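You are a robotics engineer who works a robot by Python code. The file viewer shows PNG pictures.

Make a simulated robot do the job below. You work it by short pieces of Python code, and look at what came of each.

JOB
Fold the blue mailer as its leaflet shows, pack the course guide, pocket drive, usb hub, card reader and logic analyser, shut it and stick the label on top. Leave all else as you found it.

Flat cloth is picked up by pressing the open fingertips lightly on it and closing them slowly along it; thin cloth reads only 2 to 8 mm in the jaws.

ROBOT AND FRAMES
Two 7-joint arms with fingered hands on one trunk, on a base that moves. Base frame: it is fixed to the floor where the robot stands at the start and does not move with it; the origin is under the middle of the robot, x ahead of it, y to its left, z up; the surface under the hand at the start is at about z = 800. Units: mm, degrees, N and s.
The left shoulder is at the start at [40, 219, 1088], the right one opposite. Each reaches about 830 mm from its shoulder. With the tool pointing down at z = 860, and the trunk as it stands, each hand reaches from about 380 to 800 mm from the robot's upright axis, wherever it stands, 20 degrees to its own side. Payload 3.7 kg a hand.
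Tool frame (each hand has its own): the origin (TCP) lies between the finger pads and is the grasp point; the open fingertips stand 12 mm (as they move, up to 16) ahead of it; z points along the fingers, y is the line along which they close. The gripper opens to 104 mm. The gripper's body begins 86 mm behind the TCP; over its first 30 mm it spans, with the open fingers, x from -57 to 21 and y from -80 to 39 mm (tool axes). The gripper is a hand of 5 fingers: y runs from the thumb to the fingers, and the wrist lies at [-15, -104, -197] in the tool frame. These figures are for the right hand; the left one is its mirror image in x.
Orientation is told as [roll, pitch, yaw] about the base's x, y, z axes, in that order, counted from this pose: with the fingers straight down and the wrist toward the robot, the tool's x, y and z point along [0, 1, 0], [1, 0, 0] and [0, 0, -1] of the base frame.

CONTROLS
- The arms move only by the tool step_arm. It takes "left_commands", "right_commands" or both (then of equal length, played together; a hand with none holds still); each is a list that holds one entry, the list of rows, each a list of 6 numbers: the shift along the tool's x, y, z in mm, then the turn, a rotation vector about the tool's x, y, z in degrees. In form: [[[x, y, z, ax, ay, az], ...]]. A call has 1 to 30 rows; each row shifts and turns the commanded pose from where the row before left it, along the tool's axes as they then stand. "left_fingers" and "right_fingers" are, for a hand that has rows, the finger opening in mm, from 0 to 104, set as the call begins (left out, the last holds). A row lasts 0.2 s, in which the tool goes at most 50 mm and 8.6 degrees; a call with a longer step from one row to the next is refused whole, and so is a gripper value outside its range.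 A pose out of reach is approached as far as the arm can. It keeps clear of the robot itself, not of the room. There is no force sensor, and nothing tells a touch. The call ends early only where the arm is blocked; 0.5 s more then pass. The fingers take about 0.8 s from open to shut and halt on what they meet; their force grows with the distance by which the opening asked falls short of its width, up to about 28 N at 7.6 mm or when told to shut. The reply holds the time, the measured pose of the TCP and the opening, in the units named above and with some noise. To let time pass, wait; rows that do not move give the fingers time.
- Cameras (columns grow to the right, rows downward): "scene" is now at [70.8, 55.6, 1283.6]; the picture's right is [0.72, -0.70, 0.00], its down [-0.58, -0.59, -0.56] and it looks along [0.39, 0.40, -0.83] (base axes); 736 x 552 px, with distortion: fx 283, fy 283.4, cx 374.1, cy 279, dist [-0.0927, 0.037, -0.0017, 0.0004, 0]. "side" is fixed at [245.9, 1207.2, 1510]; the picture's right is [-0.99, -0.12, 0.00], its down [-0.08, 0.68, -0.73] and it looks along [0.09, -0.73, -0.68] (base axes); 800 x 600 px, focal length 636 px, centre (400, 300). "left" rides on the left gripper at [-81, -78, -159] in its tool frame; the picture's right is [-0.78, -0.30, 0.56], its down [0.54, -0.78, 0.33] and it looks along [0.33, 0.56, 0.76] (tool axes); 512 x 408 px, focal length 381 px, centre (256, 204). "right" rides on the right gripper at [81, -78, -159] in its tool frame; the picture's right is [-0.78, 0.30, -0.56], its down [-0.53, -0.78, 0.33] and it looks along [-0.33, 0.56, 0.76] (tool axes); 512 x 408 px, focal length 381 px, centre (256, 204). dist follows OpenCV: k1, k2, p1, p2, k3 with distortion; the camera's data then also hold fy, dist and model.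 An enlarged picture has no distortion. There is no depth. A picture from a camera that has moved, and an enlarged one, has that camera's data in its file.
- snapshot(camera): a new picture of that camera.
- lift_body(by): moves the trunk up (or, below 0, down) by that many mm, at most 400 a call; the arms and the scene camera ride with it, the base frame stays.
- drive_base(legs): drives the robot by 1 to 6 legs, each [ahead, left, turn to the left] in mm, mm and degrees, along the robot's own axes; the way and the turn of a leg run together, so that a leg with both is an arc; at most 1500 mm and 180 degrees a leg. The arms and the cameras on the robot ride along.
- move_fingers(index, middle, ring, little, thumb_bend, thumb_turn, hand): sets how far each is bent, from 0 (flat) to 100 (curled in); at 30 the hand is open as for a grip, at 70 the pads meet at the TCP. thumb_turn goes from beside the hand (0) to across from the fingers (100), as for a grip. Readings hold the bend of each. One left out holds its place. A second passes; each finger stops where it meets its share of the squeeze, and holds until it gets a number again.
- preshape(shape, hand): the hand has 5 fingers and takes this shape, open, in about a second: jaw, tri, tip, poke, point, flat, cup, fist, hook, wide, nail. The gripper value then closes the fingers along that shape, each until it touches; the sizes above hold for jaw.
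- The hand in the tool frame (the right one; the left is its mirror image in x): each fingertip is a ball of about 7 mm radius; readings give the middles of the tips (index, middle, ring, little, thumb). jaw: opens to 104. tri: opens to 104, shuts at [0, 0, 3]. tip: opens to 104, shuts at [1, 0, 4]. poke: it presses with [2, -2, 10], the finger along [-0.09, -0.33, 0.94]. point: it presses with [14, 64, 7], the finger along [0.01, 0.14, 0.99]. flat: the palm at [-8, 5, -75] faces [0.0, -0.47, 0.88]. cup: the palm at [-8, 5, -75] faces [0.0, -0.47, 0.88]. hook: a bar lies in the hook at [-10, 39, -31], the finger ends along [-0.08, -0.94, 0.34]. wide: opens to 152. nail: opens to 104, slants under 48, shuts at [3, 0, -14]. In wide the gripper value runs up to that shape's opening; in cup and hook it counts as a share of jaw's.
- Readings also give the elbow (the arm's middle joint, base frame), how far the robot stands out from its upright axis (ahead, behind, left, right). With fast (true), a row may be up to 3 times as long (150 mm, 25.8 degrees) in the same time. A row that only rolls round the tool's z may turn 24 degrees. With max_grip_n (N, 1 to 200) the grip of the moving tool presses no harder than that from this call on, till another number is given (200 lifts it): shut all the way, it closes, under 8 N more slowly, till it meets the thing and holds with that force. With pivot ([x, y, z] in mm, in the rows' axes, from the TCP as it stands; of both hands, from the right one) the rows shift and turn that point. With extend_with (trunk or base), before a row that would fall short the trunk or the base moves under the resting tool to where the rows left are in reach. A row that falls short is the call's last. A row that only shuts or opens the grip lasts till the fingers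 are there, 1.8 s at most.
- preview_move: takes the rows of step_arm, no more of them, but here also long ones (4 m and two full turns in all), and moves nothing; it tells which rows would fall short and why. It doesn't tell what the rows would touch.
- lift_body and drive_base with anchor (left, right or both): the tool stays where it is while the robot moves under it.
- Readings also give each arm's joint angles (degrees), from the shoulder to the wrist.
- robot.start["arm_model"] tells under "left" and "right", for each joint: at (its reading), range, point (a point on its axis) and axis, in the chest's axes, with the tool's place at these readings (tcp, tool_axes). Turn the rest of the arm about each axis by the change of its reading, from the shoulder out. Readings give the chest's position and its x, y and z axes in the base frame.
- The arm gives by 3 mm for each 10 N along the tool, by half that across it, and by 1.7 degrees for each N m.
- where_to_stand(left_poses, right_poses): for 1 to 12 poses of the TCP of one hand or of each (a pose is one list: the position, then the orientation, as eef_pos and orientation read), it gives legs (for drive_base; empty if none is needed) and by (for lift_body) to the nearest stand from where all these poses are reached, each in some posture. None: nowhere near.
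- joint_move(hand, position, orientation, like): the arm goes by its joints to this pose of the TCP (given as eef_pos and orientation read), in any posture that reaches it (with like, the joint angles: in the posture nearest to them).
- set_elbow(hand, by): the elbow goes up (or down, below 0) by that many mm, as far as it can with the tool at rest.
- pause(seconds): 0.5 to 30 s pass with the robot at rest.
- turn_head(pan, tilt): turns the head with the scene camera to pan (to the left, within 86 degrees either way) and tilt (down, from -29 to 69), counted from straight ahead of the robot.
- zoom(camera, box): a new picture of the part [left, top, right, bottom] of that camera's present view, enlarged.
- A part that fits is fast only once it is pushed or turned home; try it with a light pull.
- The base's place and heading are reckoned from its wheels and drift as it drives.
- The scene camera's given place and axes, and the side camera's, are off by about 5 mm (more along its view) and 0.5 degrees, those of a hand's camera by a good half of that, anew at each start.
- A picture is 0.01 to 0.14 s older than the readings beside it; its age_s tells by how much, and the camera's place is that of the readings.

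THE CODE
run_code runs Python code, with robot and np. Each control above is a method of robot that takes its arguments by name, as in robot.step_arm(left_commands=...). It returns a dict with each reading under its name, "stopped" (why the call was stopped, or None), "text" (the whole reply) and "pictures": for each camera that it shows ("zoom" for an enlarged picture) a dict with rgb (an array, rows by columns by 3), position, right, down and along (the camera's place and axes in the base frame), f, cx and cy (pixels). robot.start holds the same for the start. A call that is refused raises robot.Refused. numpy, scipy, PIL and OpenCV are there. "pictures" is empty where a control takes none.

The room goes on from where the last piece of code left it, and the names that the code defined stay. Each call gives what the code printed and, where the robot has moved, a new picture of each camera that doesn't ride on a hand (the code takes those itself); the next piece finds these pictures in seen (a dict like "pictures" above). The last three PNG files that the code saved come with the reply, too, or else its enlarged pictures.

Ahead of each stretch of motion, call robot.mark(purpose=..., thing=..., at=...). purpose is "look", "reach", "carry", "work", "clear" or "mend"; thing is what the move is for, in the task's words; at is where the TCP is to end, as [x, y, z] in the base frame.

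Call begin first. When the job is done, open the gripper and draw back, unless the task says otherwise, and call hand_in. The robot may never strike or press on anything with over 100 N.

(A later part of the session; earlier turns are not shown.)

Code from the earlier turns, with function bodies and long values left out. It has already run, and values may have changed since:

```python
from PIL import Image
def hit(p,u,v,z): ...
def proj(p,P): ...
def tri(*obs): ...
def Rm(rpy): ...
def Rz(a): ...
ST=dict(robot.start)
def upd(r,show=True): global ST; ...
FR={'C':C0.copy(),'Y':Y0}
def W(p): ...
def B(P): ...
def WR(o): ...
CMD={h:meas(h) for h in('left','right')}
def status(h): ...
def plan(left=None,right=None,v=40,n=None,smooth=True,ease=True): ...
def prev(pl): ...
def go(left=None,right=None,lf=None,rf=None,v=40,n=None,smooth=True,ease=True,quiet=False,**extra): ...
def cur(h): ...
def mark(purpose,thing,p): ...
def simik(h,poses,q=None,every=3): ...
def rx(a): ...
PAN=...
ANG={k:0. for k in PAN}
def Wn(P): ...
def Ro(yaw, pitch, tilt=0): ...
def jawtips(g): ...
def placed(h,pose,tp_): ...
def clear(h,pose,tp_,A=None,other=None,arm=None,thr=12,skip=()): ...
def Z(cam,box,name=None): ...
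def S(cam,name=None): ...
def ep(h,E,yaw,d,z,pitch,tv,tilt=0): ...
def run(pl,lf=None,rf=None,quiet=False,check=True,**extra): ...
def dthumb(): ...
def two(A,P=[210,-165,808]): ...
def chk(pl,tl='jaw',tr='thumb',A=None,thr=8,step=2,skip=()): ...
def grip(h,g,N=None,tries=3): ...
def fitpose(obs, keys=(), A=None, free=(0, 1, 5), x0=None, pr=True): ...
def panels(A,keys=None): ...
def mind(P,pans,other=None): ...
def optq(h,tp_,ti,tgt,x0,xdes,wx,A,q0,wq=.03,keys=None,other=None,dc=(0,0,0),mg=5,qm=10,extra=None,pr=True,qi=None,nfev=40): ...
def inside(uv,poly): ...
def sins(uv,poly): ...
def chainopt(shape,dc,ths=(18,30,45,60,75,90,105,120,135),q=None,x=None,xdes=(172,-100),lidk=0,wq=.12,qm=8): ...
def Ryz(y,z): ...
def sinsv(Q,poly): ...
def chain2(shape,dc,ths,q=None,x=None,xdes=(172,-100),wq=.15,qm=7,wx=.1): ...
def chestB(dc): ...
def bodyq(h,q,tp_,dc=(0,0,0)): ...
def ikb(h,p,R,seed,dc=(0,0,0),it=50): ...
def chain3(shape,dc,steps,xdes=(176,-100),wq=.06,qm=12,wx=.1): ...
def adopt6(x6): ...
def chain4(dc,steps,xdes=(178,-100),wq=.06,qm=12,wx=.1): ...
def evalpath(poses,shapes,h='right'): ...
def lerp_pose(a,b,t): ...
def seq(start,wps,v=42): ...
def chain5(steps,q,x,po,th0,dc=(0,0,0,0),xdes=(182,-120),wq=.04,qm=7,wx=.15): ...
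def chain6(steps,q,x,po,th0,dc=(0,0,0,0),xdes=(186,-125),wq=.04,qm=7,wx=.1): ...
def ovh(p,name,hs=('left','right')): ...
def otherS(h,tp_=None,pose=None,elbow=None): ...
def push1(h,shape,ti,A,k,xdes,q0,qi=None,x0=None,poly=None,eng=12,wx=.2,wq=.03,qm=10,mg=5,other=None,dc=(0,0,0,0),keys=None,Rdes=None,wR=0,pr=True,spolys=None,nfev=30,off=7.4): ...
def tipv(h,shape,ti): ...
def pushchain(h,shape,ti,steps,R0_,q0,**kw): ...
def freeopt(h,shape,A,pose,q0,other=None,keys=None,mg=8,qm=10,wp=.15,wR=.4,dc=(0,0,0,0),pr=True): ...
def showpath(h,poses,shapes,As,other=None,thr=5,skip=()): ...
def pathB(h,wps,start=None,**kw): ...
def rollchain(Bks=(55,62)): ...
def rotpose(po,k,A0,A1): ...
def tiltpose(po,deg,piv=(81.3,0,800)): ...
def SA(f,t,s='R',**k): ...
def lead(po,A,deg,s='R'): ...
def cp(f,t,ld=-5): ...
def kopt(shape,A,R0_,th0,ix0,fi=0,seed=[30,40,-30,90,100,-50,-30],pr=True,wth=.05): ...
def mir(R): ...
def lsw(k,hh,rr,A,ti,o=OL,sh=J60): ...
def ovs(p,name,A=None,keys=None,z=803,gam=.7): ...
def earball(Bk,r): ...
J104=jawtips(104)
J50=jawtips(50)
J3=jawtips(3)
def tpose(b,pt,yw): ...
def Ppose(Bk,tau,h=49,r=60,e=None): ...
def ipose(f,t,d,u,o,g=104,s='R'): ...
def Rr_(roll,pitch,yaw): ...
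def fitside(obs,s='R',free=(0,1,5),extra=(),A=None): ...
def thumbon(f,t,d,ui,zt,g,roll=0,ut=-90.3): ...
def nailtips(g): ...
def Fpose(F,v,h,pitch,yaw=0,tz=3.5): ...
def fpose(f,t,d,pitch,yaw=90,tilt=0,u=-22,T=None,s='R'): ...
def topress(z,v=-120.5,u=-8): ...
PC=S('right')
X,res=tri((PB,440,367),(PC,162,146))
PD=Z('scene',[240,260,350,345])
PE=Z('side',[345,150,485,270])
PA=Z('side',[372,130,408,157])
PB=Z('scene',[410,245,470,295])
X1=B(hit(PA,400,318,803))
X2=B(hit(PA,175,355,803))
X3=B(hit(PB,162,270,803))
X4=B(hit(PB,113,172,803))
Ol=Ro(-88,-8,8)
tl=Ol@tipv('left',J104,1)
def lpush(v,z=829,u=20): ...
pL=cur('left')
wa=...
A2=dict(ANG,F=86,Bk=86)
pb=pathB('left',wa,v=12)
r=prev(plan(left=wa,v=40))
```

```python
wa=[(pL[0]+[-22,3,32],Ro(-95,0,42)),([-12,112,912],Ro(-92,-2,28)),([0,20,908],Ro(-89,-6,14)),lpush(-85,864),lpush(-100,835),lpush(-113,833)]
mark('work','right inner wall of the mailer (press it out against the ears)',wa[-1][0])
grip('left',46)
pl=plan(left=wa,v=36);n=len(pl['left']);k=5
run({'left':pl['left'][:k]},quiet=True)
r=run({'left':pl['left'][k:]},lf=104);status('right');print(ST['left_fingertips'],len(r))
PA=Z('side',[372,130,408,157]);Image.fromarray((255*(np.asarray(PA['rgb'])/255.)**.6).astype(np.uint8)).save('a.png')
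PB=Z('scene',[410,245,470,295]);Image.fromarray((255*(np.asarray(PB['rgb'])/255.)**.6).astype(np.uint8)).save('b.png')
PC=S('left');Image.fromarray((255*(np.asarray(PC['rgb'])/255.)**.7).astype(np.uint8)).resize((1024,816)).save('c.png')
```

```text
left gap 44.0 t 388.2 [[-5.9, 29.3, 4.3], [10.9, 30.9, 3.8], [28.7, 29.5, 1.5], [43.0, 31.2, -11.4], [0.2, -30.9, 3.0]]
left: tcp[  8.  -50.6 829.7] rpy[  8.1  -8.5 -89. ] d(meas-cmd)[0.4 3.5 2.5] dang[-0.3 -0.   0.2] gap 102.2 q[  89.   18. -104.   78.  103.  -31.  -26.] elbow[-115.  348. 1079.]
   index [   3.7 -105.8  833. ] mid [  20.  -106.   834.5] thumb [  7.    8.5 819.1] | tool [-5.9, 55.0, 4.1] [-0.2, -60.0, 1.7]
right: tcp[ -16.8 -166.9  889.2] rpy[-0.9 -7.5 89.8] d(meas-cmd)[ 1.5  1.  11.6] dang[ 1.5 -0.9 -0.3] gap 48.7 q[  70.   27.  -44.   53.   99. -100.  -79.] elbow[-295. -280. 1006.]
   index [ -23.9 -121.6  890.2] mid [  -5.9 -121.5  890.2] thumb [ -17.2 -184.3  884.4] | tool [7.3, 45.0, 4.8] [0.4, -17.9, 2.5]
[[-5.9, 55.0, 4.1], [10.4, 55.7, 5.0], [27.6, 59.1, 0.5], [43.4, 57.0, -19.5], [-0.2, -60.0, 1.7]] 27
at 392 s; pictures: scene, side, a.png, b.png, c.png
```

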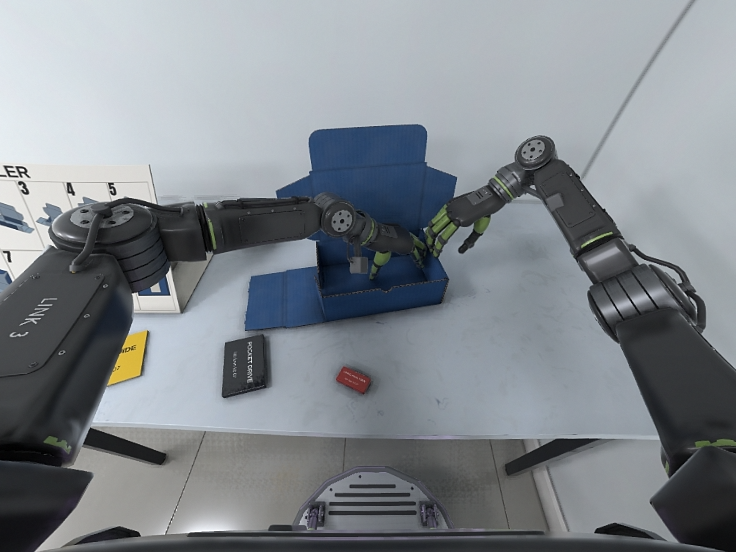

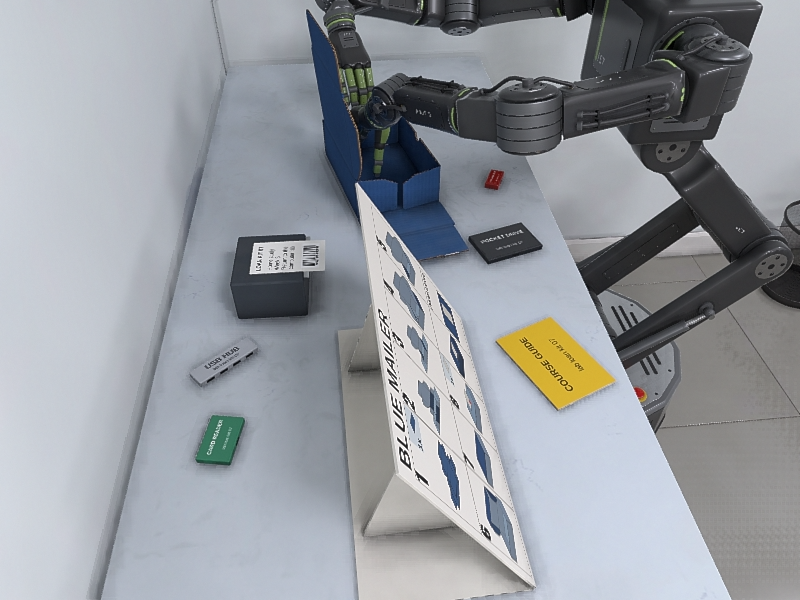

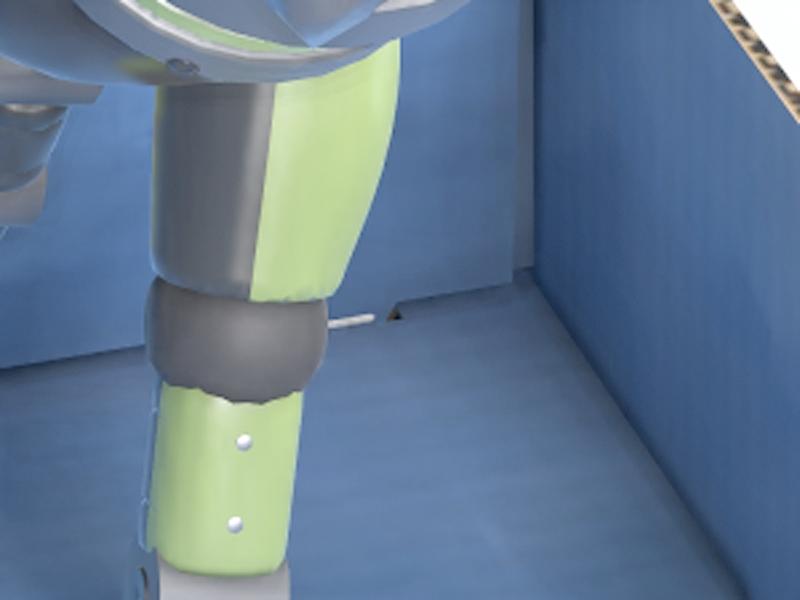

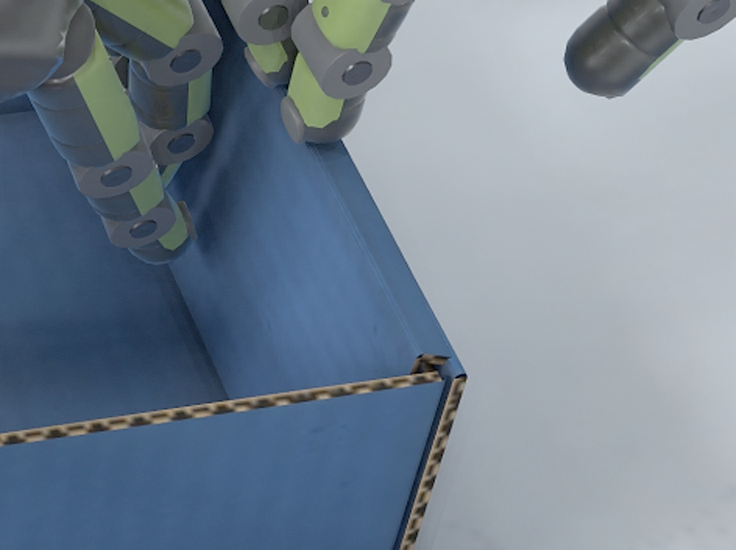

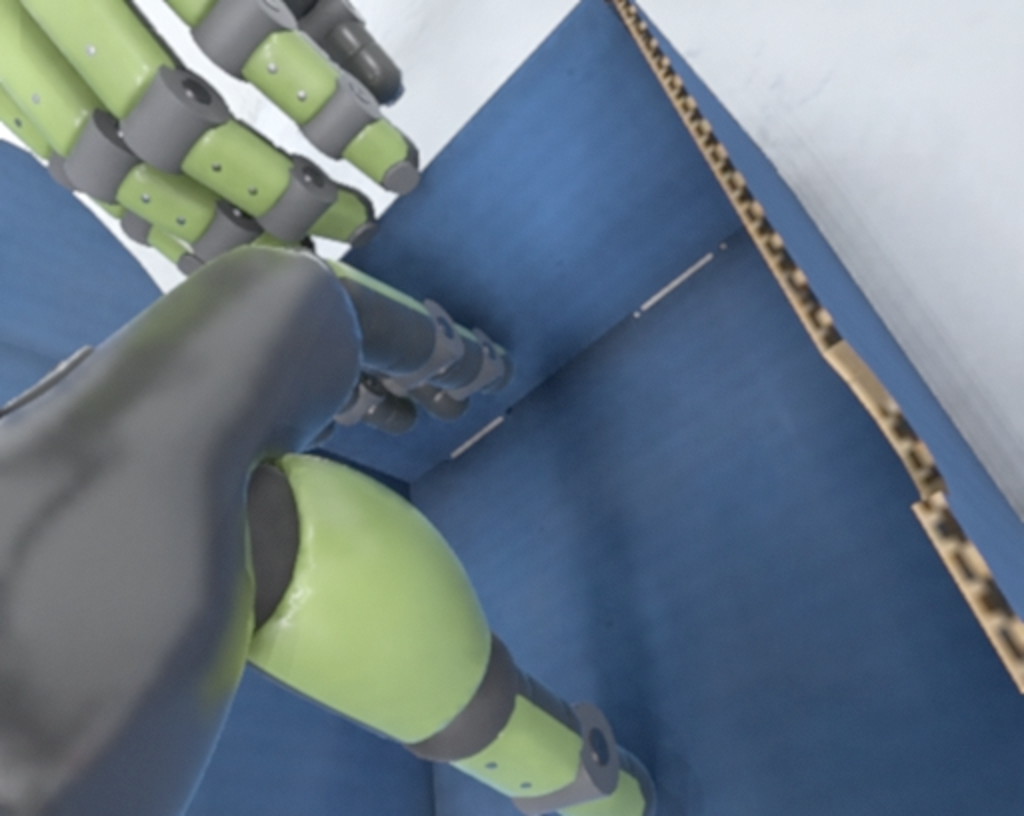

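```python
PC=Z('left',[300,105,385,173]);Image.fromarray((255*(np.asarray(PC['rgb'])/255.)**.6).astype(np.uint8)).resize((1024,816),Image.LANCZOS).save('a.png')
PD=Z('side',[425,245,465,275]);Image.fromarray((255*(np.asarray(PD['rgb'])/255.)**.6).astype(np.uint8)).save('b.png')
PE=Z('scene',[244,275,268,330]);Image.fromarray((255*(np.asarray(PE['rgb'])/255.)**.6).astype(np.uint8)).save('c.png')
```

```text
at 392 s; pictures: a.png, b.png, c.png
```

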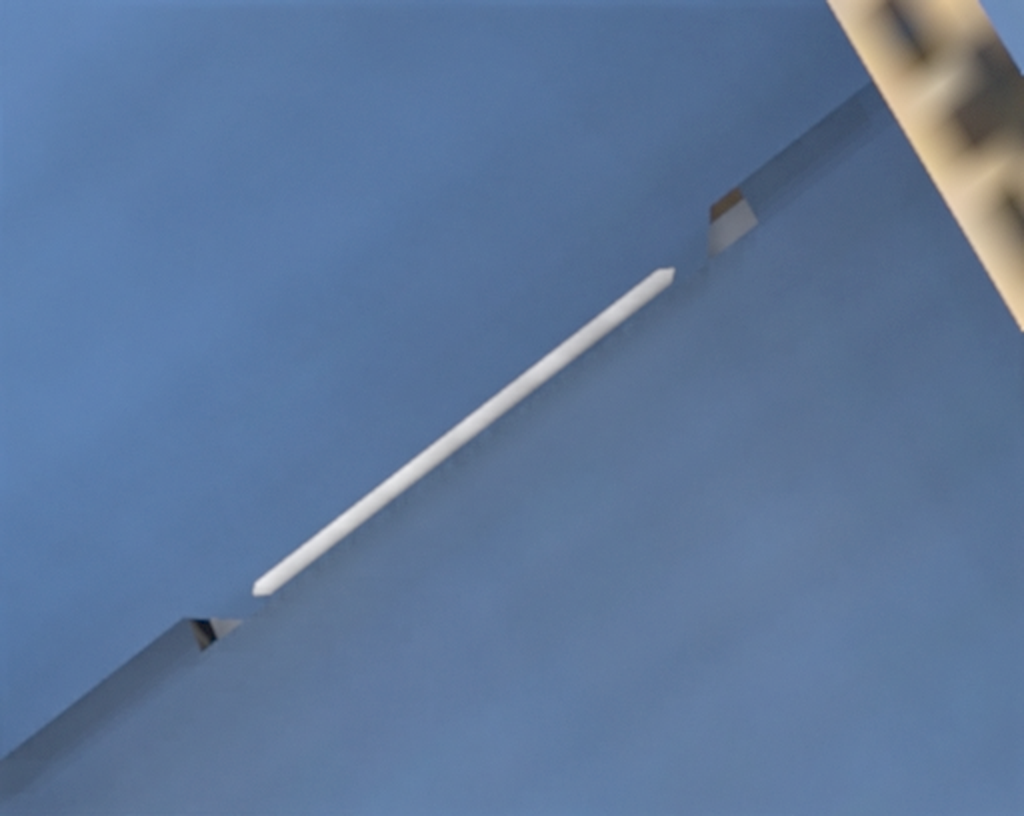

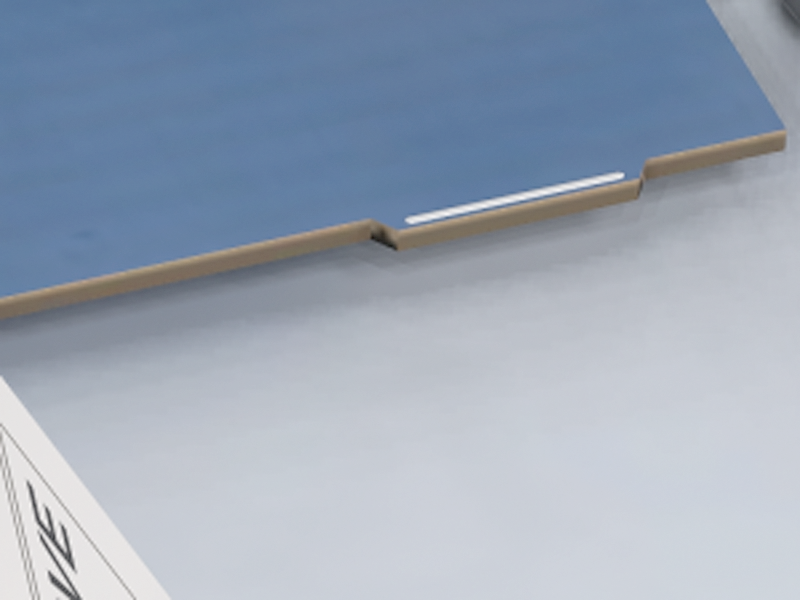

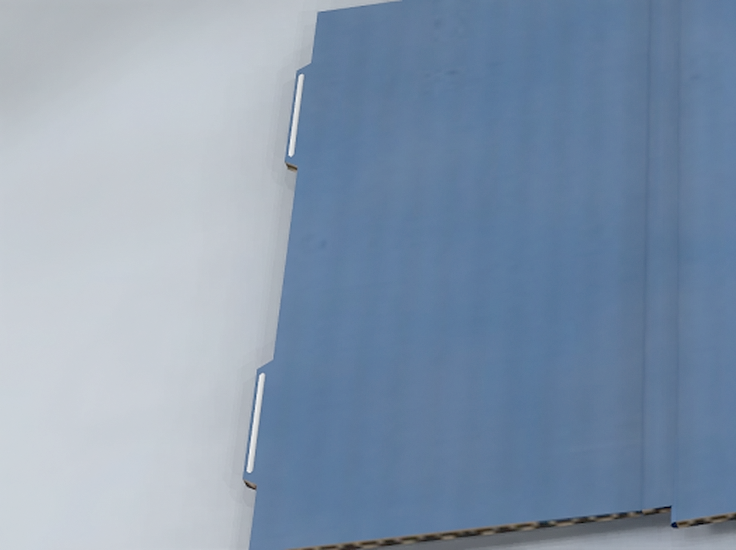

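```python
J90=jawtips(90);Ol=Ro(-90,-19,6);tl=Ol@tipv('left',J90,1)
def lpush(v,z=845,u=-8): return (np.array([u,v,z])-tl,Ol)
for v_ in(-104,-117):
    w=lpush(v_);P_l,r_l,N_l=placed('left',w,J90);o=otherS('right');d=(np.linalg.norm(P_l[:,None]-o[0][None],axis=2)-o[1]).min(1)-r_l
    print(v_,round(d.min()),N_l[d.argmin()],w[0]+Ol@tipv('left',J90,4))
go(left=[lpush(-100,843,2),lpush(-104),lpush(-117)],lf=90,v=14);status('right');print(ST['left_fingertips'])
PC=S('left');Image.fromarray((255*(np.asarray(PC['rgb'])/255.)**.7).astype(np.uint8)).resize((1024,816)).save('a.png')
m=proj(PC,Wn([[-50,-116,803]]))[0];PC=Z('left',[m[0]-42,m[1]-34,m[0]+43,m[1]+34]);Image.fromarray((255*(np.asarray(PC['rgb'])/255.)**.6).astype(np.uint8)).resize((1024,816),Image.LANCZOS).save('b.png')
PB=Z('scene',[410,245,470,295]);Image.fromarray((255*(np.asarray(PB['rgb'])/255.)**.6).astype(np.uint8)).save('c.png')
```

```text
-104 13 ring [-15.5  -4.7 811.2]
-117 1 ring [-15.5 -17.7 811.2]
left: tcp[-18.8 -63.1 831.8] rpy[  6.5 -19.1 -92. ] d(meas-cmd)[-1.2  3.1  0.8] dang[-0.2 -0.1  0.2] gap 89.3 q[ 82.  23. -97.  82. 108. -25. -36.] elbow[-118.  369. 1046.]
   index [ -26.  -113.7  844.5] mid [  -9.4 -109.9  843.5] thumb [-16.7 -12.3 810.3] | tool [-6.0, 52.2, 4.0] [-0.1, -55.1, 3.7]
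right: tcp[ -16.2 -168.5  885.6] rpy[-0.7 -7.2 89.7] d(meas-cmd)[ 2.1 -0.7  8. ] dang[ 1.2 -0.7 -0.3] gap 51.2 q[  70.   27.  -45.   53.   98. -100.  -80.] elbow[-293. -280. 1005.]
   index [ -22.9 -120.4  886.9] mid [  -5.6 -123.   886.4] thumb [ -16.7 -186.   880.9] | tool [7.0, 47.9, 4.7] [0.4, -17.9, 2.5]
[[-6.0, 52.2, 4.0], [10.4, 47.7, 5.4], [26.7, 52.6, -0.7], [43.3, 52.2, -16.9], [-0.1, -55.1, 3.7]]
at 394 s; pictures: scene, side, a.png, b.png, c.png
```

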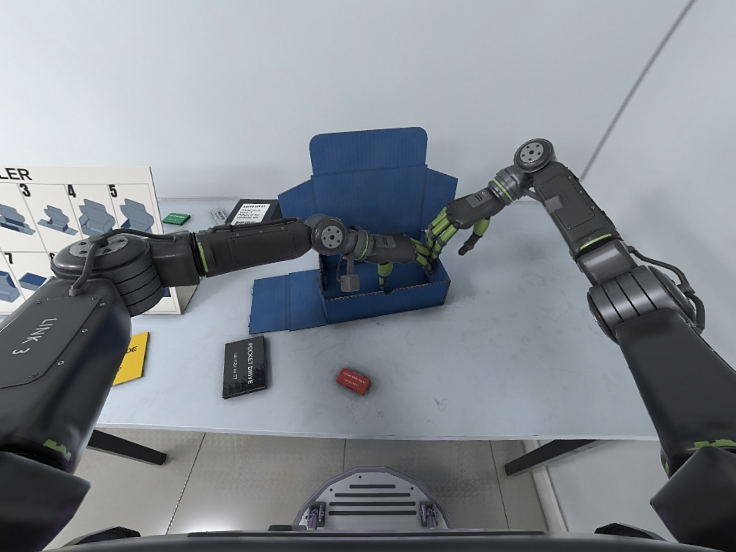

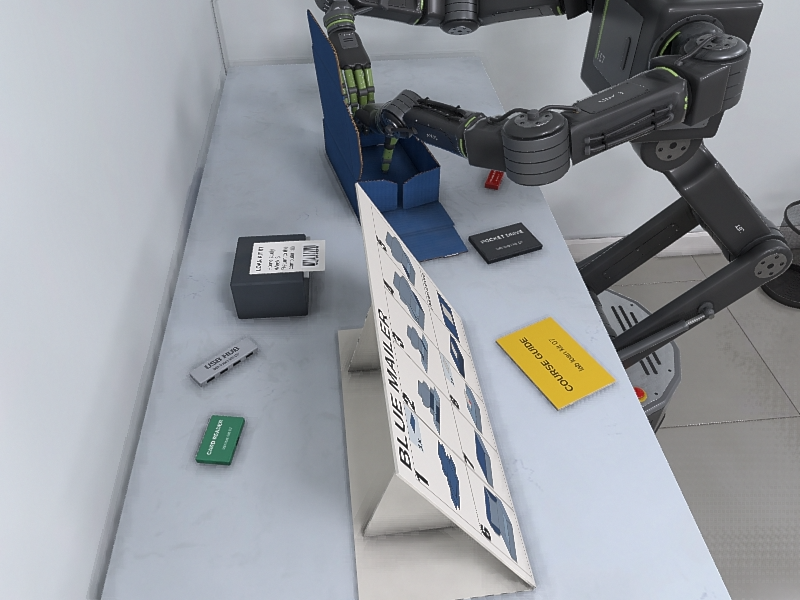

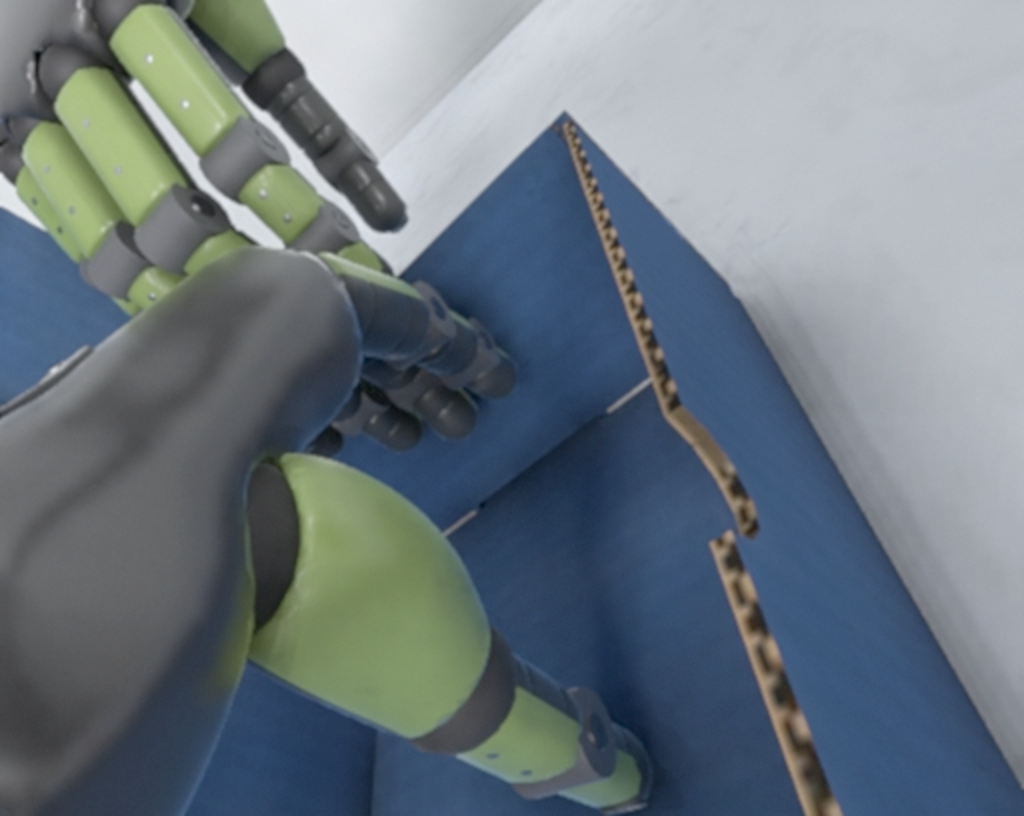

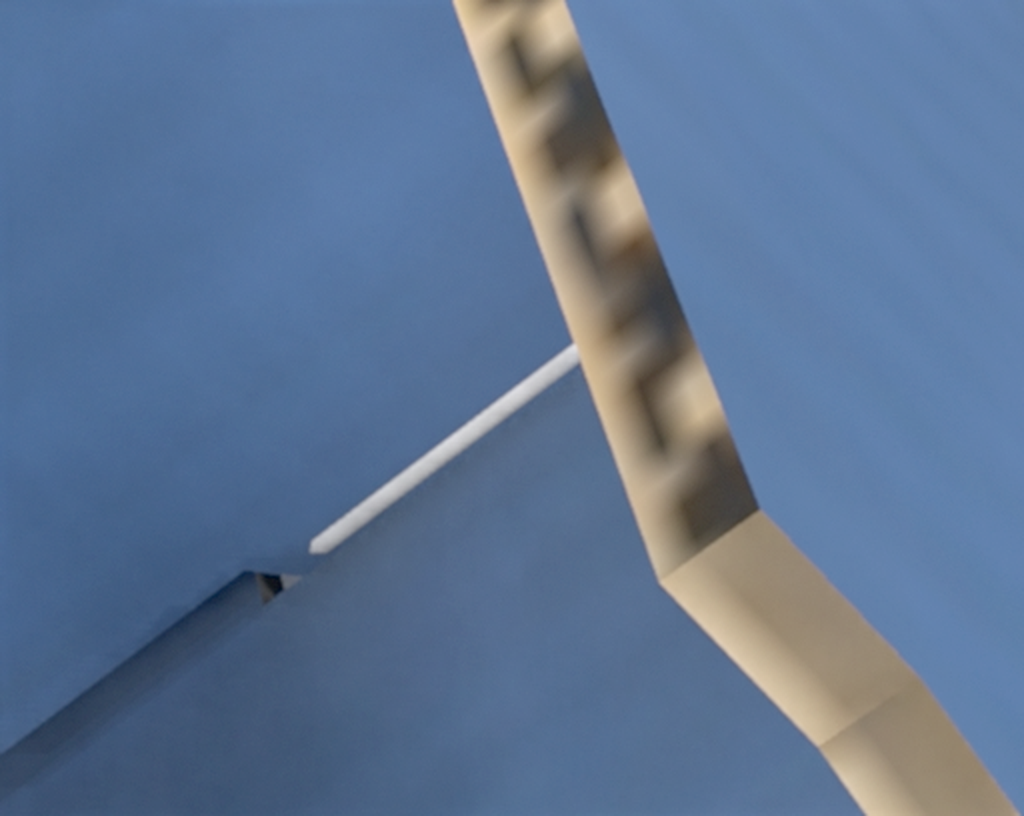

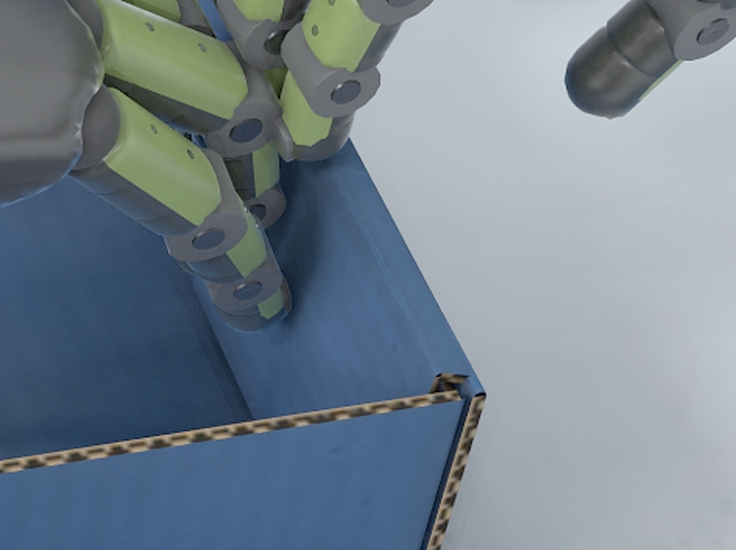

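```python
PD=Z('scene',[240,260,350,345]);ovs(PD,'a.png',ANG,['floor','oL','sL','iL'])
PE=Z('side',[345,150,485,270]);ovs(PE,'b.png',ANG,['floor','oL','sL','iL'])
PF=Z('scene',[380,245,470,320]);ovs(PF,'c.png',ANG,['floor','oR','F'],z=801.5)
```

```text
at 394 s; pictures: a.png, b.png, c.png
```

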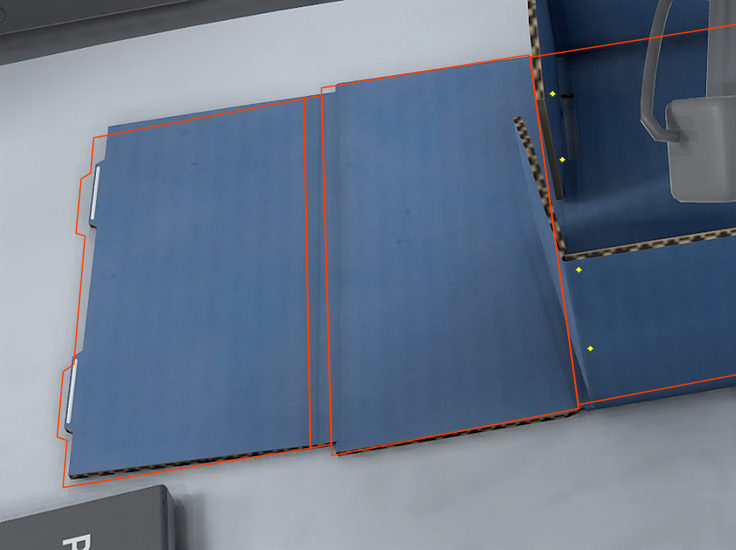

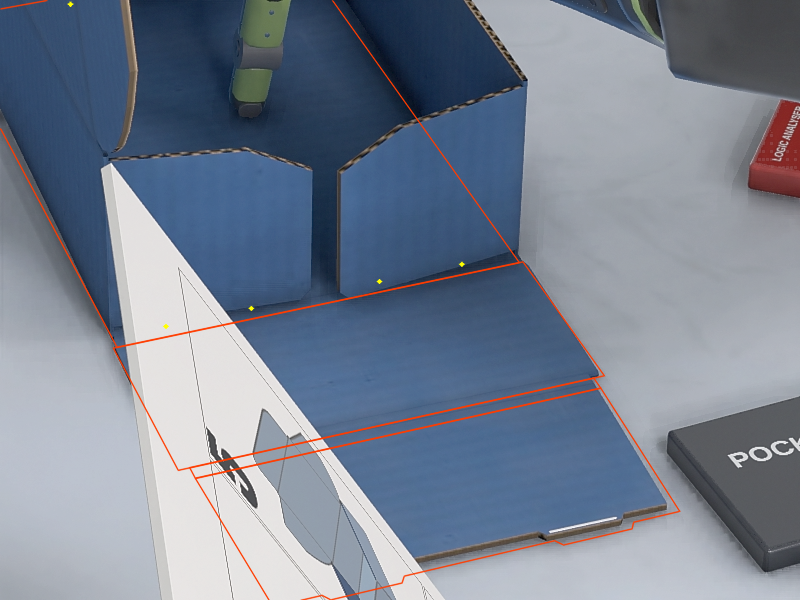

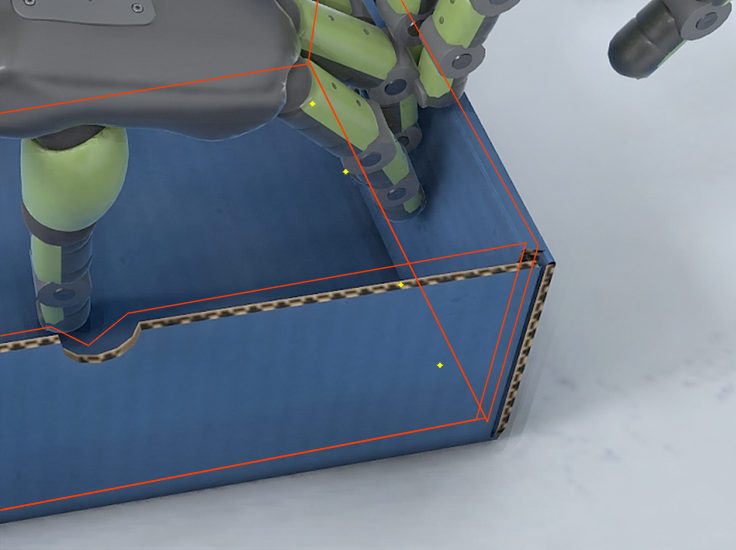

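```python
obs=[(PD,(70,474),'iL',(-75.7,287.3)),(PD,(109,126),'iL',(75.7,287.3)),(PD,(337,452),'oL',(-82.8,205)),(PD,(337,85),'oL',(82.8,205)),(PD,(567,94),'floor',(60,120)),(PD,(573,159),'floor',(26,120)),
(PE,(666,505),'iL',(-75.7,287.3)),(PE,(597,374),'oL',(-82.8,205)),(PF,(498,437),'oR',(-82.8,-126.5,801.5)),(PF,(553,264),'oR',(-82.8,-205,801.5)),(PE,(526,81),'F',(-160,123.5,801.5)),(PD,(518,119),'eFL',(-142,200.5,801.5)),(PE,(340,170),'eFL',(-142,200.5,801.5)),(PE,(311,170),'eBL',(142,200.5,801.5))]
x6,A_,_=fitpose(obs,keys=('oR','F','eFL','eBL'),A=dict(ANG,Bk=90));adopt6(x6);ANG.update({k:A_[k] for k in('oR','F','eFL','eBL')},Bk=90)
status('left');status('right')
RP=(np.array([20,-123.3,823.]),Ro(90,-3,0));TRp=jawtips(10)
oR_=otherS('right',TRp,RP,elbow=np.array([-285,-270,975.]))
for yw,pt,rl,u in [(-10,-8,8,-66),(-25,-10,5,-66),(-40,-10,0,-64),(-90,-15,0,-62)]:
    R=rx(-rl)@Rm([0,pt,yw]) if yw>-80 else Ro(yw,pt,25);w=(np.array([u,-121,889.])-R@np.array([-3,0,4.]),R)
    q,e,mg,PP=ikb('left',w[0],R,ST['left_joint angles'],it=80);p,R_,P_l,r_l,N_l=bodyq('left',q,J3);d=(np.linalg.norm(P_l[:,None]-oR_[0][None],axis=2)-oR_[1]).min(1)-r_l
    print(yw,np.round(q),round(mg),'to right',round(d.min()),N_l[d.argmin()],clear('left',w,J3,ANG,thr=5))
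print(clear('right',RP,TRp,ANG,thr=6))
```

```text
pose [-3.9 -3.8  0.   0.   0.  -1.5] {'oR': 90.2, 'F': 89.4, 'eFL': 82.3, 'eBL': 85.9} res [-0.1  0.9  0.5  0.8 -0.1 -0.5 -0.1 -1.  -0.2 -0.5  0.5 -0.1  0.7  1.7  0.6 -0.2  1.   0.5 -0.1 -0.3  0.2 -0.1 -0.1 -1.2  0.   0.3 -0.5  0.2]
FR {'C': array([422.7,  94.7,   0. ]), 'Y': np.float64(25.49494405995216)}
left: tcp[-13.4 -59.7 831.8] rpy[  6.5 -19.1 -90.5] d(meas-cmd)[-1.3  3.   0.8] dang[-0.2 -0.1  0.2] gap 89.3 q[ 82.  23. -97.  82. 108. -25. -36.] elbow[-124.  370. 1046.]
   index [ -19.3 -110.5  844.5] mid [  -2.8 -106.2  843.5] thumb [-12.6  -8.8 810.3] | tool [-6.0, 52.2, 4.0] [-0.1, -55.1, 3.7]
right: tcp[  -8.1 -165.   885.6] rpy[-0.7 -7.2 91.2] d(meas-cmd)[ 2.1 -0.6  8. ] dang[ 1.2 -0.7 -0.3] gap 51.2 q[  70.   27.  -45.   53.   98. -100.  -80.] elbow[-282. -284. 1005.]
   index [ -16.1 -117.   886.9] mid [   1.3 -119.2  886.4] thumb [  -8.1 -182.4  880.9] | tool [7.0, 47.9, 4.7] [0.4, -17.9, 2.5]
-10 [ 87.  -2. -91.  92.  40. -88. 100.] 21 to right 28 ring {'sR:thumbtip': 0, 'iR:thumbtip': 1, 'sR:indextip': 2, 'F:thumb': 3, 'F:thumbtip': 3, 'sR:thumb': 3, 'eFR:thumbtip': 4, 'oR:indextip': 4, 'oR:thumbtip': 4, 'iR:thumb': 4, 'iR:indextip': 4}
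-25 [ 83.   2. -88.  96.  35. -81.  85.] 25 to right 24 ring {'sR:thumbtip': 1, 'iR:thumbtip': 1, 'sR:indextip': 2, 'F:thumb': 3, 'F:thumbtip': 4, 'oR:indextip': 4, 'sR:middletip': 4, 'sR:thumb': 4, 'iR:middletip': 5, 'iR:thumb': 5}
-40 [ 83.   5. -86.  94.  41. -72.  66.] 28 to right 19 little {'sR:indextip': 2, 'sR:thumbtip': 2, 'oR:indextip': 3, 'sR:middletip': 3, 'iR:thumbtip': 3, 'iR:middletip': 4}
-90 [ 76.  14. -82.  96.  53. -44.  -1.] 37 to right 22 littletip {'sR:indextip': 2, 'oR:indextip': 3, 'sR:thumbtip': 3, 'iR:thumbtip': 3}
{'wR:palm': -4, 'iR:littletip': -1, 'oR:thumbtip': 0, 'iR:middletip': 1, 'iR:indextip': 1, 'iR:ringtip': 2, 'eBR:littletip': 3, 'eBR:thumbtip': 3, 'iR:little': 3, 'wR:flange': 3, 'lid:palm': 4, 'eBR:middletip': 4, 'eBR:indextip': 4, 'lid:little': 5, 'eBR:ringtip': 5, 'oR:thumb': 5, 'oR:littletip': 5, 'iR:index': 5}
at 394 s; pictures: none, as the robot has not moved
```

```python
J80=jawtips(80)
RP=(np.array([17,-123.3,823.]),Ro(90,-3,3));TRo=[[6,48,3.7],[-10.3,47.6,4.6],[-28,49.5,-.5],[-43,47,-15],[.4,-18,2.5]]
def ltop(z,R,u=-68,v=-121.5): return (np.array([u,v,z])-R@tipv('left',J80,0),R)
for yw,pt,tl_ in [(-82,-10,8),(-75,-12,10),(-86,-14,12)]:
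    R=Ro(yw,pt,tl_);w=ltop(889,R);q,e,mg,PP=ikb('left',w[0],R,ST['left_joint angles'],it=80);p,R_,P_l,r_l,N_l=bodyq('left',q,J80)
    out=[]
    for T in (TRp,TRo):
        oR_=otherS('right',T,RP,elbow=np.array([-285,-270,975.]));d=(np.linalg.norm(P_l[:,None]-oR_[0][None],axis=2)-oR_[1]).min(1)-r_l;out.append((round(d.min()),str(N_l[d.argmin()])))
    print(yw,np.round(q),out,clear('left',w,J80,ANG,thr=5),[np.round(w[0]+R@tipv('left',J80,i)) for i in (1,2,4)])
print(clear('right',RP,TRp,ANG,thr=4))
```

```text
-82 [ 78.  20. -81.  98.  66. -49.   7.] [(9, 'littletip'), (9, 'littletip')] {'F:thumb': -2, 'F:thumbtip': 0, 'sR:indextip': 1, 'iR:indextip': 2, 'oR:indextip': 3, 'sR:middletip': 3, 'eFR:indextip': 5, 'iR:middletip': 5} [array([ -51., -119.,  892.]), array([ -36., -117.,  898.]), array([-73., -28., 873.])]
-75 [ 75.  21. -81. 104.  51. -51.  22.] [(12, 'littletip'), (12, 'littletip')] {'F:thumb': -7, 'F:thumbtip': -7, 'sR:indextip': 1, 'iR:indextip': 2, 'oR:indextip': 3, 'sR:middletip': 4, 'eFR:indextip': 5} [array([ -52., -117.,  892.]), array([ -37., -113.,  899.]), array([-83., -30., 868.])]
-86 [ 76.  22. -81.  99.  66. -44.   0.] [(11, 'littletip'), (11, 'littletip')] {'sR:indextip': 1, 'iR:indextip': 2, 'oR:indextip': 3, 'F:thumb': 4, 'sR:middletip': 4, 'eFR:indextip': 5} [array([ -51., -120.,  893.]), array([ -37., -119.,  900.]), array([-64., -29., 868.])]
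{'iR:littletip': -1, 'oR:thumbtip': 0, 'iR:middletip': 1, 'iR:indextip': 1, 'iR:ringtip': 2, 'eBR:littletip': 3, 'eBR:thumbtip': 3, 'iR:little': 3}
at 394 s; pictures: none, as the robot has not moved
```

```python
RL=Ro(-88,-12,8);RP=(np.array([19,-123.3,823.]),Ro(90,-3,2))
pL=cur('left');pR=cur('right')
wl=[(pL[0]+[-6,16,12],pL[1]),ltop(885,RL,-56,-82),ltop(903,RL,-64,-98),ltop(896,RL,-64,-121.5)]
wr=[(pR[0]+[0,0,17],pR[1]),(np.array([10,-158,899.]),Ro(90,-5,1)),(np.array([19,-128,893.]),RP[1]),RP]
pl=plan(left=wl,right=wr,v=22);n=len(pl['left'])
# let the left lead by three rows
pl={'left':pl['left']+[pl['left'][-1]]*2,'right':[lerp_pose(CMD['right'],pl['right'][0],t) for t in(.34,.67)]+pl['right']}
for i in range(len(pl['left'])):
    a=(B(pl['left'][i][0]),Rz(-FR['Y'])@pl['left'][i][1]);b=(B(pl['right'][i][0]),Rz(-FR['Y'])@pl['right'][i][1])
    P1,r1,N1=placed('left',a,J80);P2,r2,N2=placed('right',b,TRo);d=np.linalg.norm(P1[:,None]-P2[None],axis=2)-r2-r1[:,None]
    print(i,round(d.min()),N1[np.unravel_index(d.argmin(),d.shape)[0]],clear('left',a,J80,ANG,thr=2),clear('right',b,TRo,ANG,thr=2))
```

```text
0 2 middle {} {'iR:middletip': -5, 'iR:indextip': -4, 'sR:middletip': -3, 'sR:indextip': -3, 'sR:ringtip': 0, 'iR:ringtip': 0, 'oR:middletip': 2, 'oR:indextip': 2, 'sR:middle': 2, 'sR:index': 2}
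1 11 middle {} {'sR:middletip': -3, 'iR:middletip': -3, 'sR:indextip': -2, 'iR:indextip': -2}
2 12 ring {} {'sR:middletip': -1, 'iR:middletip': -1, 'sR:indextip': 0, 'iR:indextip': 0}
3 18 ring {} {}
4 19 littletip {} {}
5 9 little {} {}
6 12 little {} {}
7 9 little {} {}
8 9 little {} {}
9 9 littletip {} {'wR:palm': 2}
10 10 littletip {} {'wR:palm': 1}
at 394 s; pictures: none, as the robot has not moved
```

```python
mark('work','right inner wall of the mailer (pinch its foot against the ears)',RP[0])
run(pl,lf=80)
r=upd(robot.step_arm(right_commands=[[[0.]*6]],max_grip_n=11))
r=upd(robot.move_fingers(hand='right',index=74,middle=74,ring=74,little=74,thumb_bend=74));status('right');status('left');print(ST['right_fingertips'])
def tabpic(name,cam='side',u=-43,v=-118.5,w=18):
    p=S(cam);m=proj(p,Wn([[u,v,803]]))[0];p=Z(cam,[m[0]-w,m[1]-w*.75,m[0]+w,m[1]+w*.75]);Image.fromarray((255*(np.asarray(p['rgb'])/255.)**.6).astype(np.uint8)).resize((900,675),Image.LANCZOS).save(name);return p
PA=tabpic('a.png');PC=tabpic('b.png','left',w=40)
PB=Z('scene',[410,245,470,295]);Image.fromarray((255*(np.asarray(PB['rgb'])/255.)**.6).astype(np.uint8)).save('c.png')
```

```text
left: tcp[-59.6 -73.9 893.8] rpy[  8.2 -12.4 -89.8] d(meas-cmd)[-0.7  0.2  2.6] dang[-0.2 -0.  -0.1] gap 78.9 q[  99.   19. -107.   94.   92.  -26.   -3.] elbow[-123.  354. 1134.]
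   index [ -65.2 -120.7  899.3] mid [ -47.8 -120.   901.3] thumb [-59.5 -29.1 880.7] | tool [-6.3, 46.8, 3.8] [-0.2, -46.6, 3.2]
right: tcp[  20.4 -124.8  824.9] rpy[-2. -3. 90.] d(meas-cmd)[ 1.4 -1.5  1.9] dang[ 0.   0.  -0.1] gap 51.9 q[ 67.  20. -48.  50.  91. -91. -81.] elbow[-269. -250.  986.]
   index [ 14.2 -75.9 823.6] mid [ 31.9 -75.7 824. ] thumb [  20.  -142.6  821.5] | tool [6.3, 48.8, 3.6] [0.4, -17.9, 2.5]
right: tcp[  20.3 -121.8  824.1] rpy[-2.1 -3.1 90.1] d(meas-cmd)[1.3 1.5 1.1] dang[ 0.1 -0.1 -0. ] gap 9.0 q[ 67.  20. -48.  50.  91. -91. -81.] elbow[-265. -251.  985.]
   index [ 13.1 -92.4 820.5] mid [ 33.  -92.  822.6] thumb [  17.8 -116.2  827.1] | tool [7.4, 29.2, 4.9] [2.4, 5.8, -2.8]
left: tcp[-59.7 -73.8 893.8] rpy[  8.2 -12.4 -89.8] d(meas-cmd)[-0.7  0.3  2.6] dang[-0.2 -0.  -0.1] gap 78.9 q[  99.   19. -107.   94.   92.  -26.   -3.] elbow[-123.  354. 1134.]
   index [ -65.2 -120.5  899.3] mid [ -47.8 -119.8  901.3] thumb [-59.6 -29.  880.7] | tool [-6.3, 46.8, 3.8] [-0.2, -46.6, 3.2]
[[7.4, 29.2, 4.9], [-12.6, 29.7, 3.6], [-29.9, 26.8, -0.6], [-47.3, 28.8, -10.0], [2.4, 5.8, -2.8]]
at 399 s; pictures: scene, side, a.png, b.png, c.png
```

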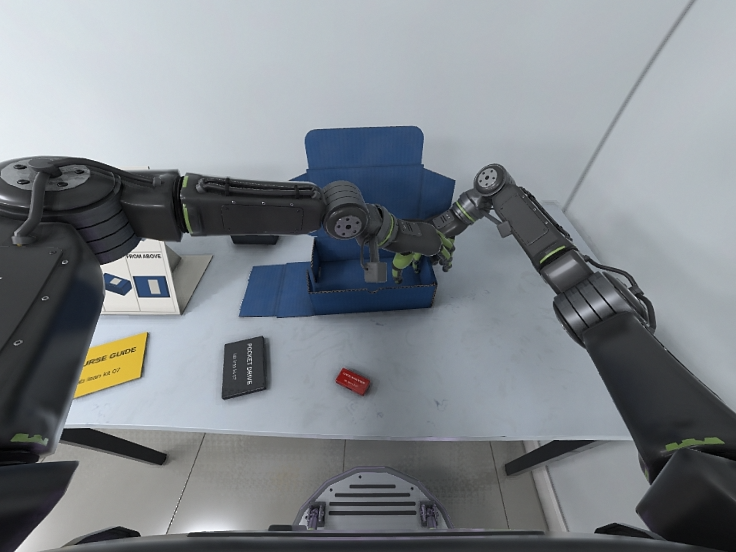

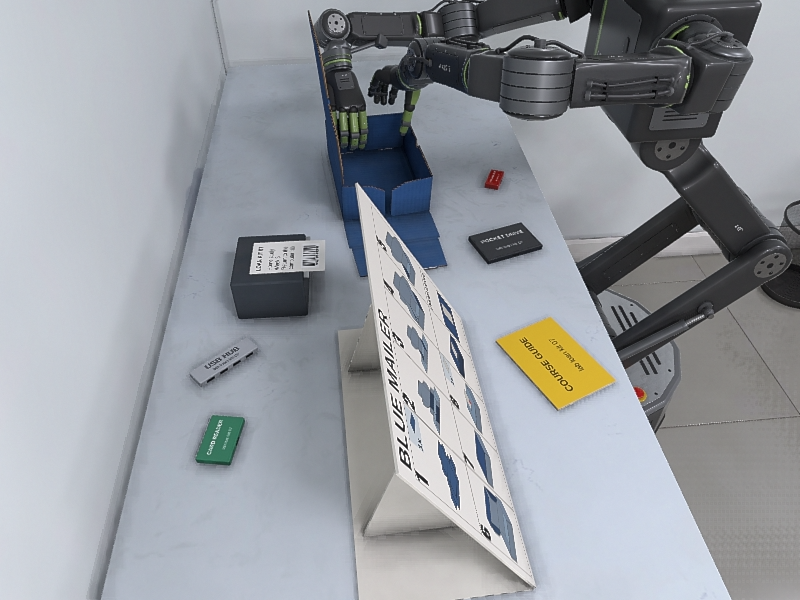

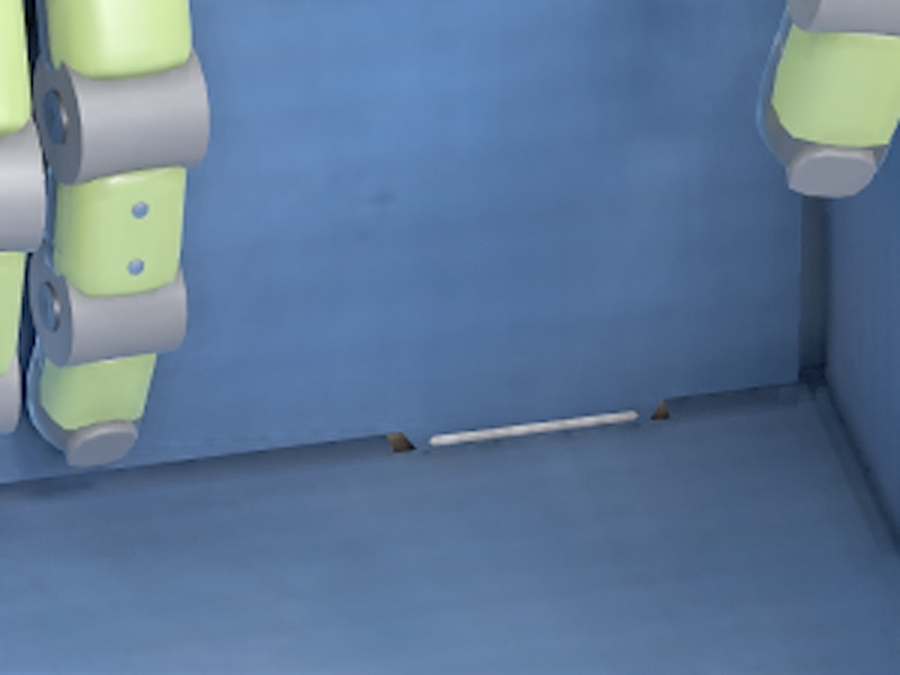

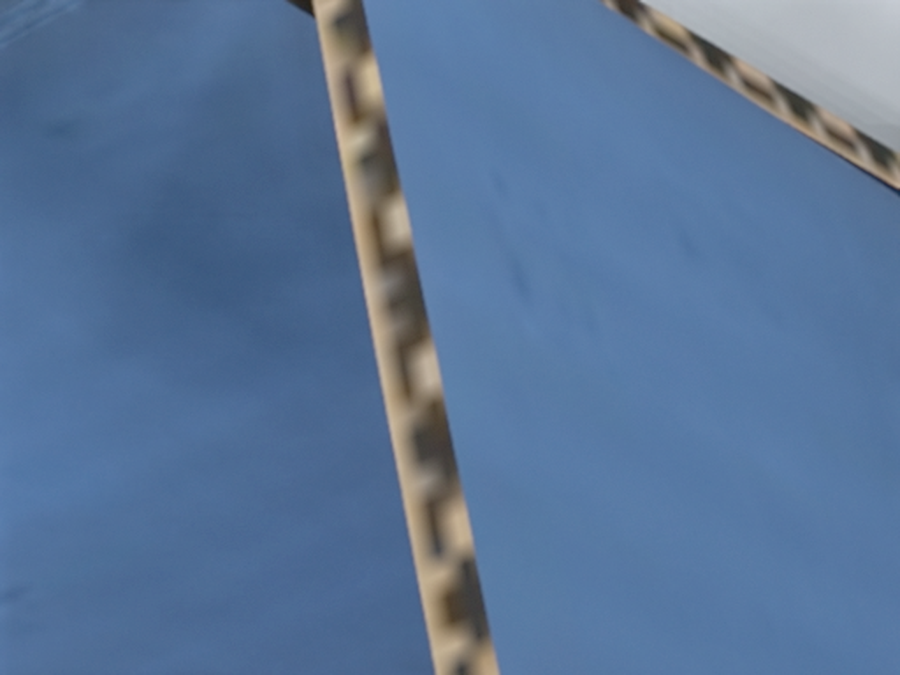

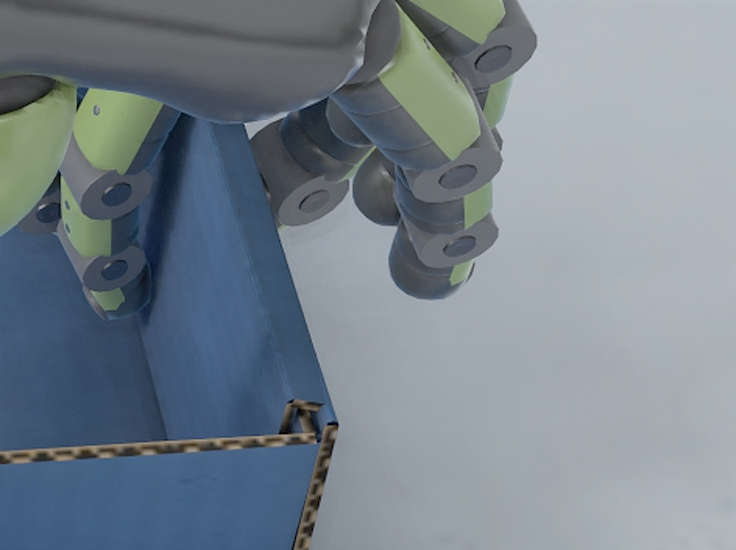

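```python
ps=S('scene');pd=S('side')
pA=Z('scene',[220,150,560,405]);ovs(pA,'a.png')
pB=Z('side',[290,110,570,320]);ovs(pB,'b.png')
print(PAN)
status('left');status('right')
```

```text
{'floor': (None, None, None, [(-81.3, -126.5), (81.3, -126.5), (81.3, 126.5), (-81.3, 126.5)]), 'F': ('floor', (-81.3, 0), (0, 1, 0), [(-81.3, -123.5), (-160, -123.5), (-160, -10.5), (-149.5, 0), (-160, 10.5), (-160, 123.5), (-81.3, 123.5)]), 'Bk': ('floor', (81.3, 0), (0, -1, 0), [(81.3, -123.5), (158.7, -123.5), (158.7, 123.5), (81.3, 123.5)]), 'lid': ('Bk', (158.7, 0), (0, -1, 0), [(158.7, -114.5), (316.5, -114.5), (316.5, 114.5), (158.7, 114.5)]), 'tuck': ('lid', (316.5, 0), (0, -1, 0), [(316.5, -110), (367, -110), (381, -103), (387, -89), (387, 89), (381, 103), (367, 110), (316.5, 110)]), 'eFL': ('F', (0, 123.5), (1, 0, 0), [(-84, 123.5), (-84, 197), (-87, 200.5), (-142, 200.5), (-155, 175), (-158, 123.5)]), 'eBL': ('Bk', (0, 123.5), (1, 0, 0), [(84, 123.5), (84, 197), (87, 200.5), (142, 200.5), (153.5, 175), (156.5, 123.5)]), 'oL': ('floor', (0, 126.5), (1, 0, 0), [(-82.8, 126.5), (-82.8, 205), (82.8, 205), (82.8, 126.5)]), 'sL': ('oL', (0, 205), (1, 0, 0), [(-78.5, 205), (-78.5, 211.5), (78.5, 211.5), (78.5, 205)]), 'iL': ('sL', (0, 211.5), (1, 0, 0), [(-78.5, 211.5), (-75.7, 287.3), (-58, 287.3), (-56, 290.5), (-30, 290.5), (-28, 287.3), (28, 287.3), (30, 290.5), (56, 290.5), (58, 287.3), (75.7, 287.3), (78.5, 211.5)]), 'wL': ('lid', (0, 114.5), (1, 0, 0), [(160, 114.5), (165, 132), (176, 149), (197, 168), (227, 184), (287, 184), (310, 114.5)]), 'eFR': ('F', (0, -123.5), (-1, 0, 0), [(-84, -123.5), (-84, -197), (-87, -200.5), (-142, -200.5), (-155, -175), (-158, -123.5)]), 'eBR': ('Bk', (0, -123.5), (-1, 0, 0), [(84, -123.5), (84, -197), (87, -200.5), (142, -200.5), (153.5, -175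), (156.5, -123.5)]), 'oR': ('floor', (0, -126.5), (-1, 0, 0), [(-82.8, -126.5), (-82.8, -205), (82.8, -205), (82.8, -126.5)]), 'sR': ('oR', (0, -205), (-1, 0, 0), [(-78.5, -205), (-78.5, -211.5), (78.5, -211.5), (78.5, -205)]), 'iR': ('sR', (0, -211.5), (-1, 0, 0), [(-78.5, -211.5), (-75.7, -287.3), (-58, -287.3), (-56, -290.5), (-30, -290.5), (-28, -287.3), (28, -287.3), (30, -290.5), (56, -290.5), (58, -287.3), (75.7, -287.3), (78.5, -211.5)]), 'wR': ('lid', (0, -114.5), (-1, 0, 0), [(160, -114.5), (165, -132), (176, -149), (197, -168), (227, -184), (287, -184), (310, -114.5)])}
left: tcp[-59.7 -73.8 893.8] rpy[  8.2 -12.4 -89.8] d(meas-cmd)[-0.7  0.3  2.6] dang[-0.2 -0.  -0.1] gap 78.9 q[  99.   19. -107.   94.   92.  -26.   -3.] elbow[-123.  354. 1134.]
   index [ -65.2 -120.5  899.3] mid [ -47.8 -119.8  901.3] thumb [-59.6 -29.  880.7] | tool [-6.3, 46.8, 3.8] [-0.2, -46.6, 3.2]
right: tcp[  20.3 -121.8  824.1] rpy[-2.1 -3.1 90.1] d(meas-cmd)[1.3 1.5 1.1] dang[ 0.1 -0.1 -0. ] gap 9.0 q[ 67.  20. -48.  50.  91. -91. -81.] elbow[-265. -251.  985.]
   index [ 13.1 -92.4 820.5] mid [ 33.  -92.  822.6] thumb [  17.8 -116.2  827.1] | tool [7.4, 29.2, 4.9] [2.4, 5.8, -2.8]
at 399 s; pictures: a.png, b.png
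```

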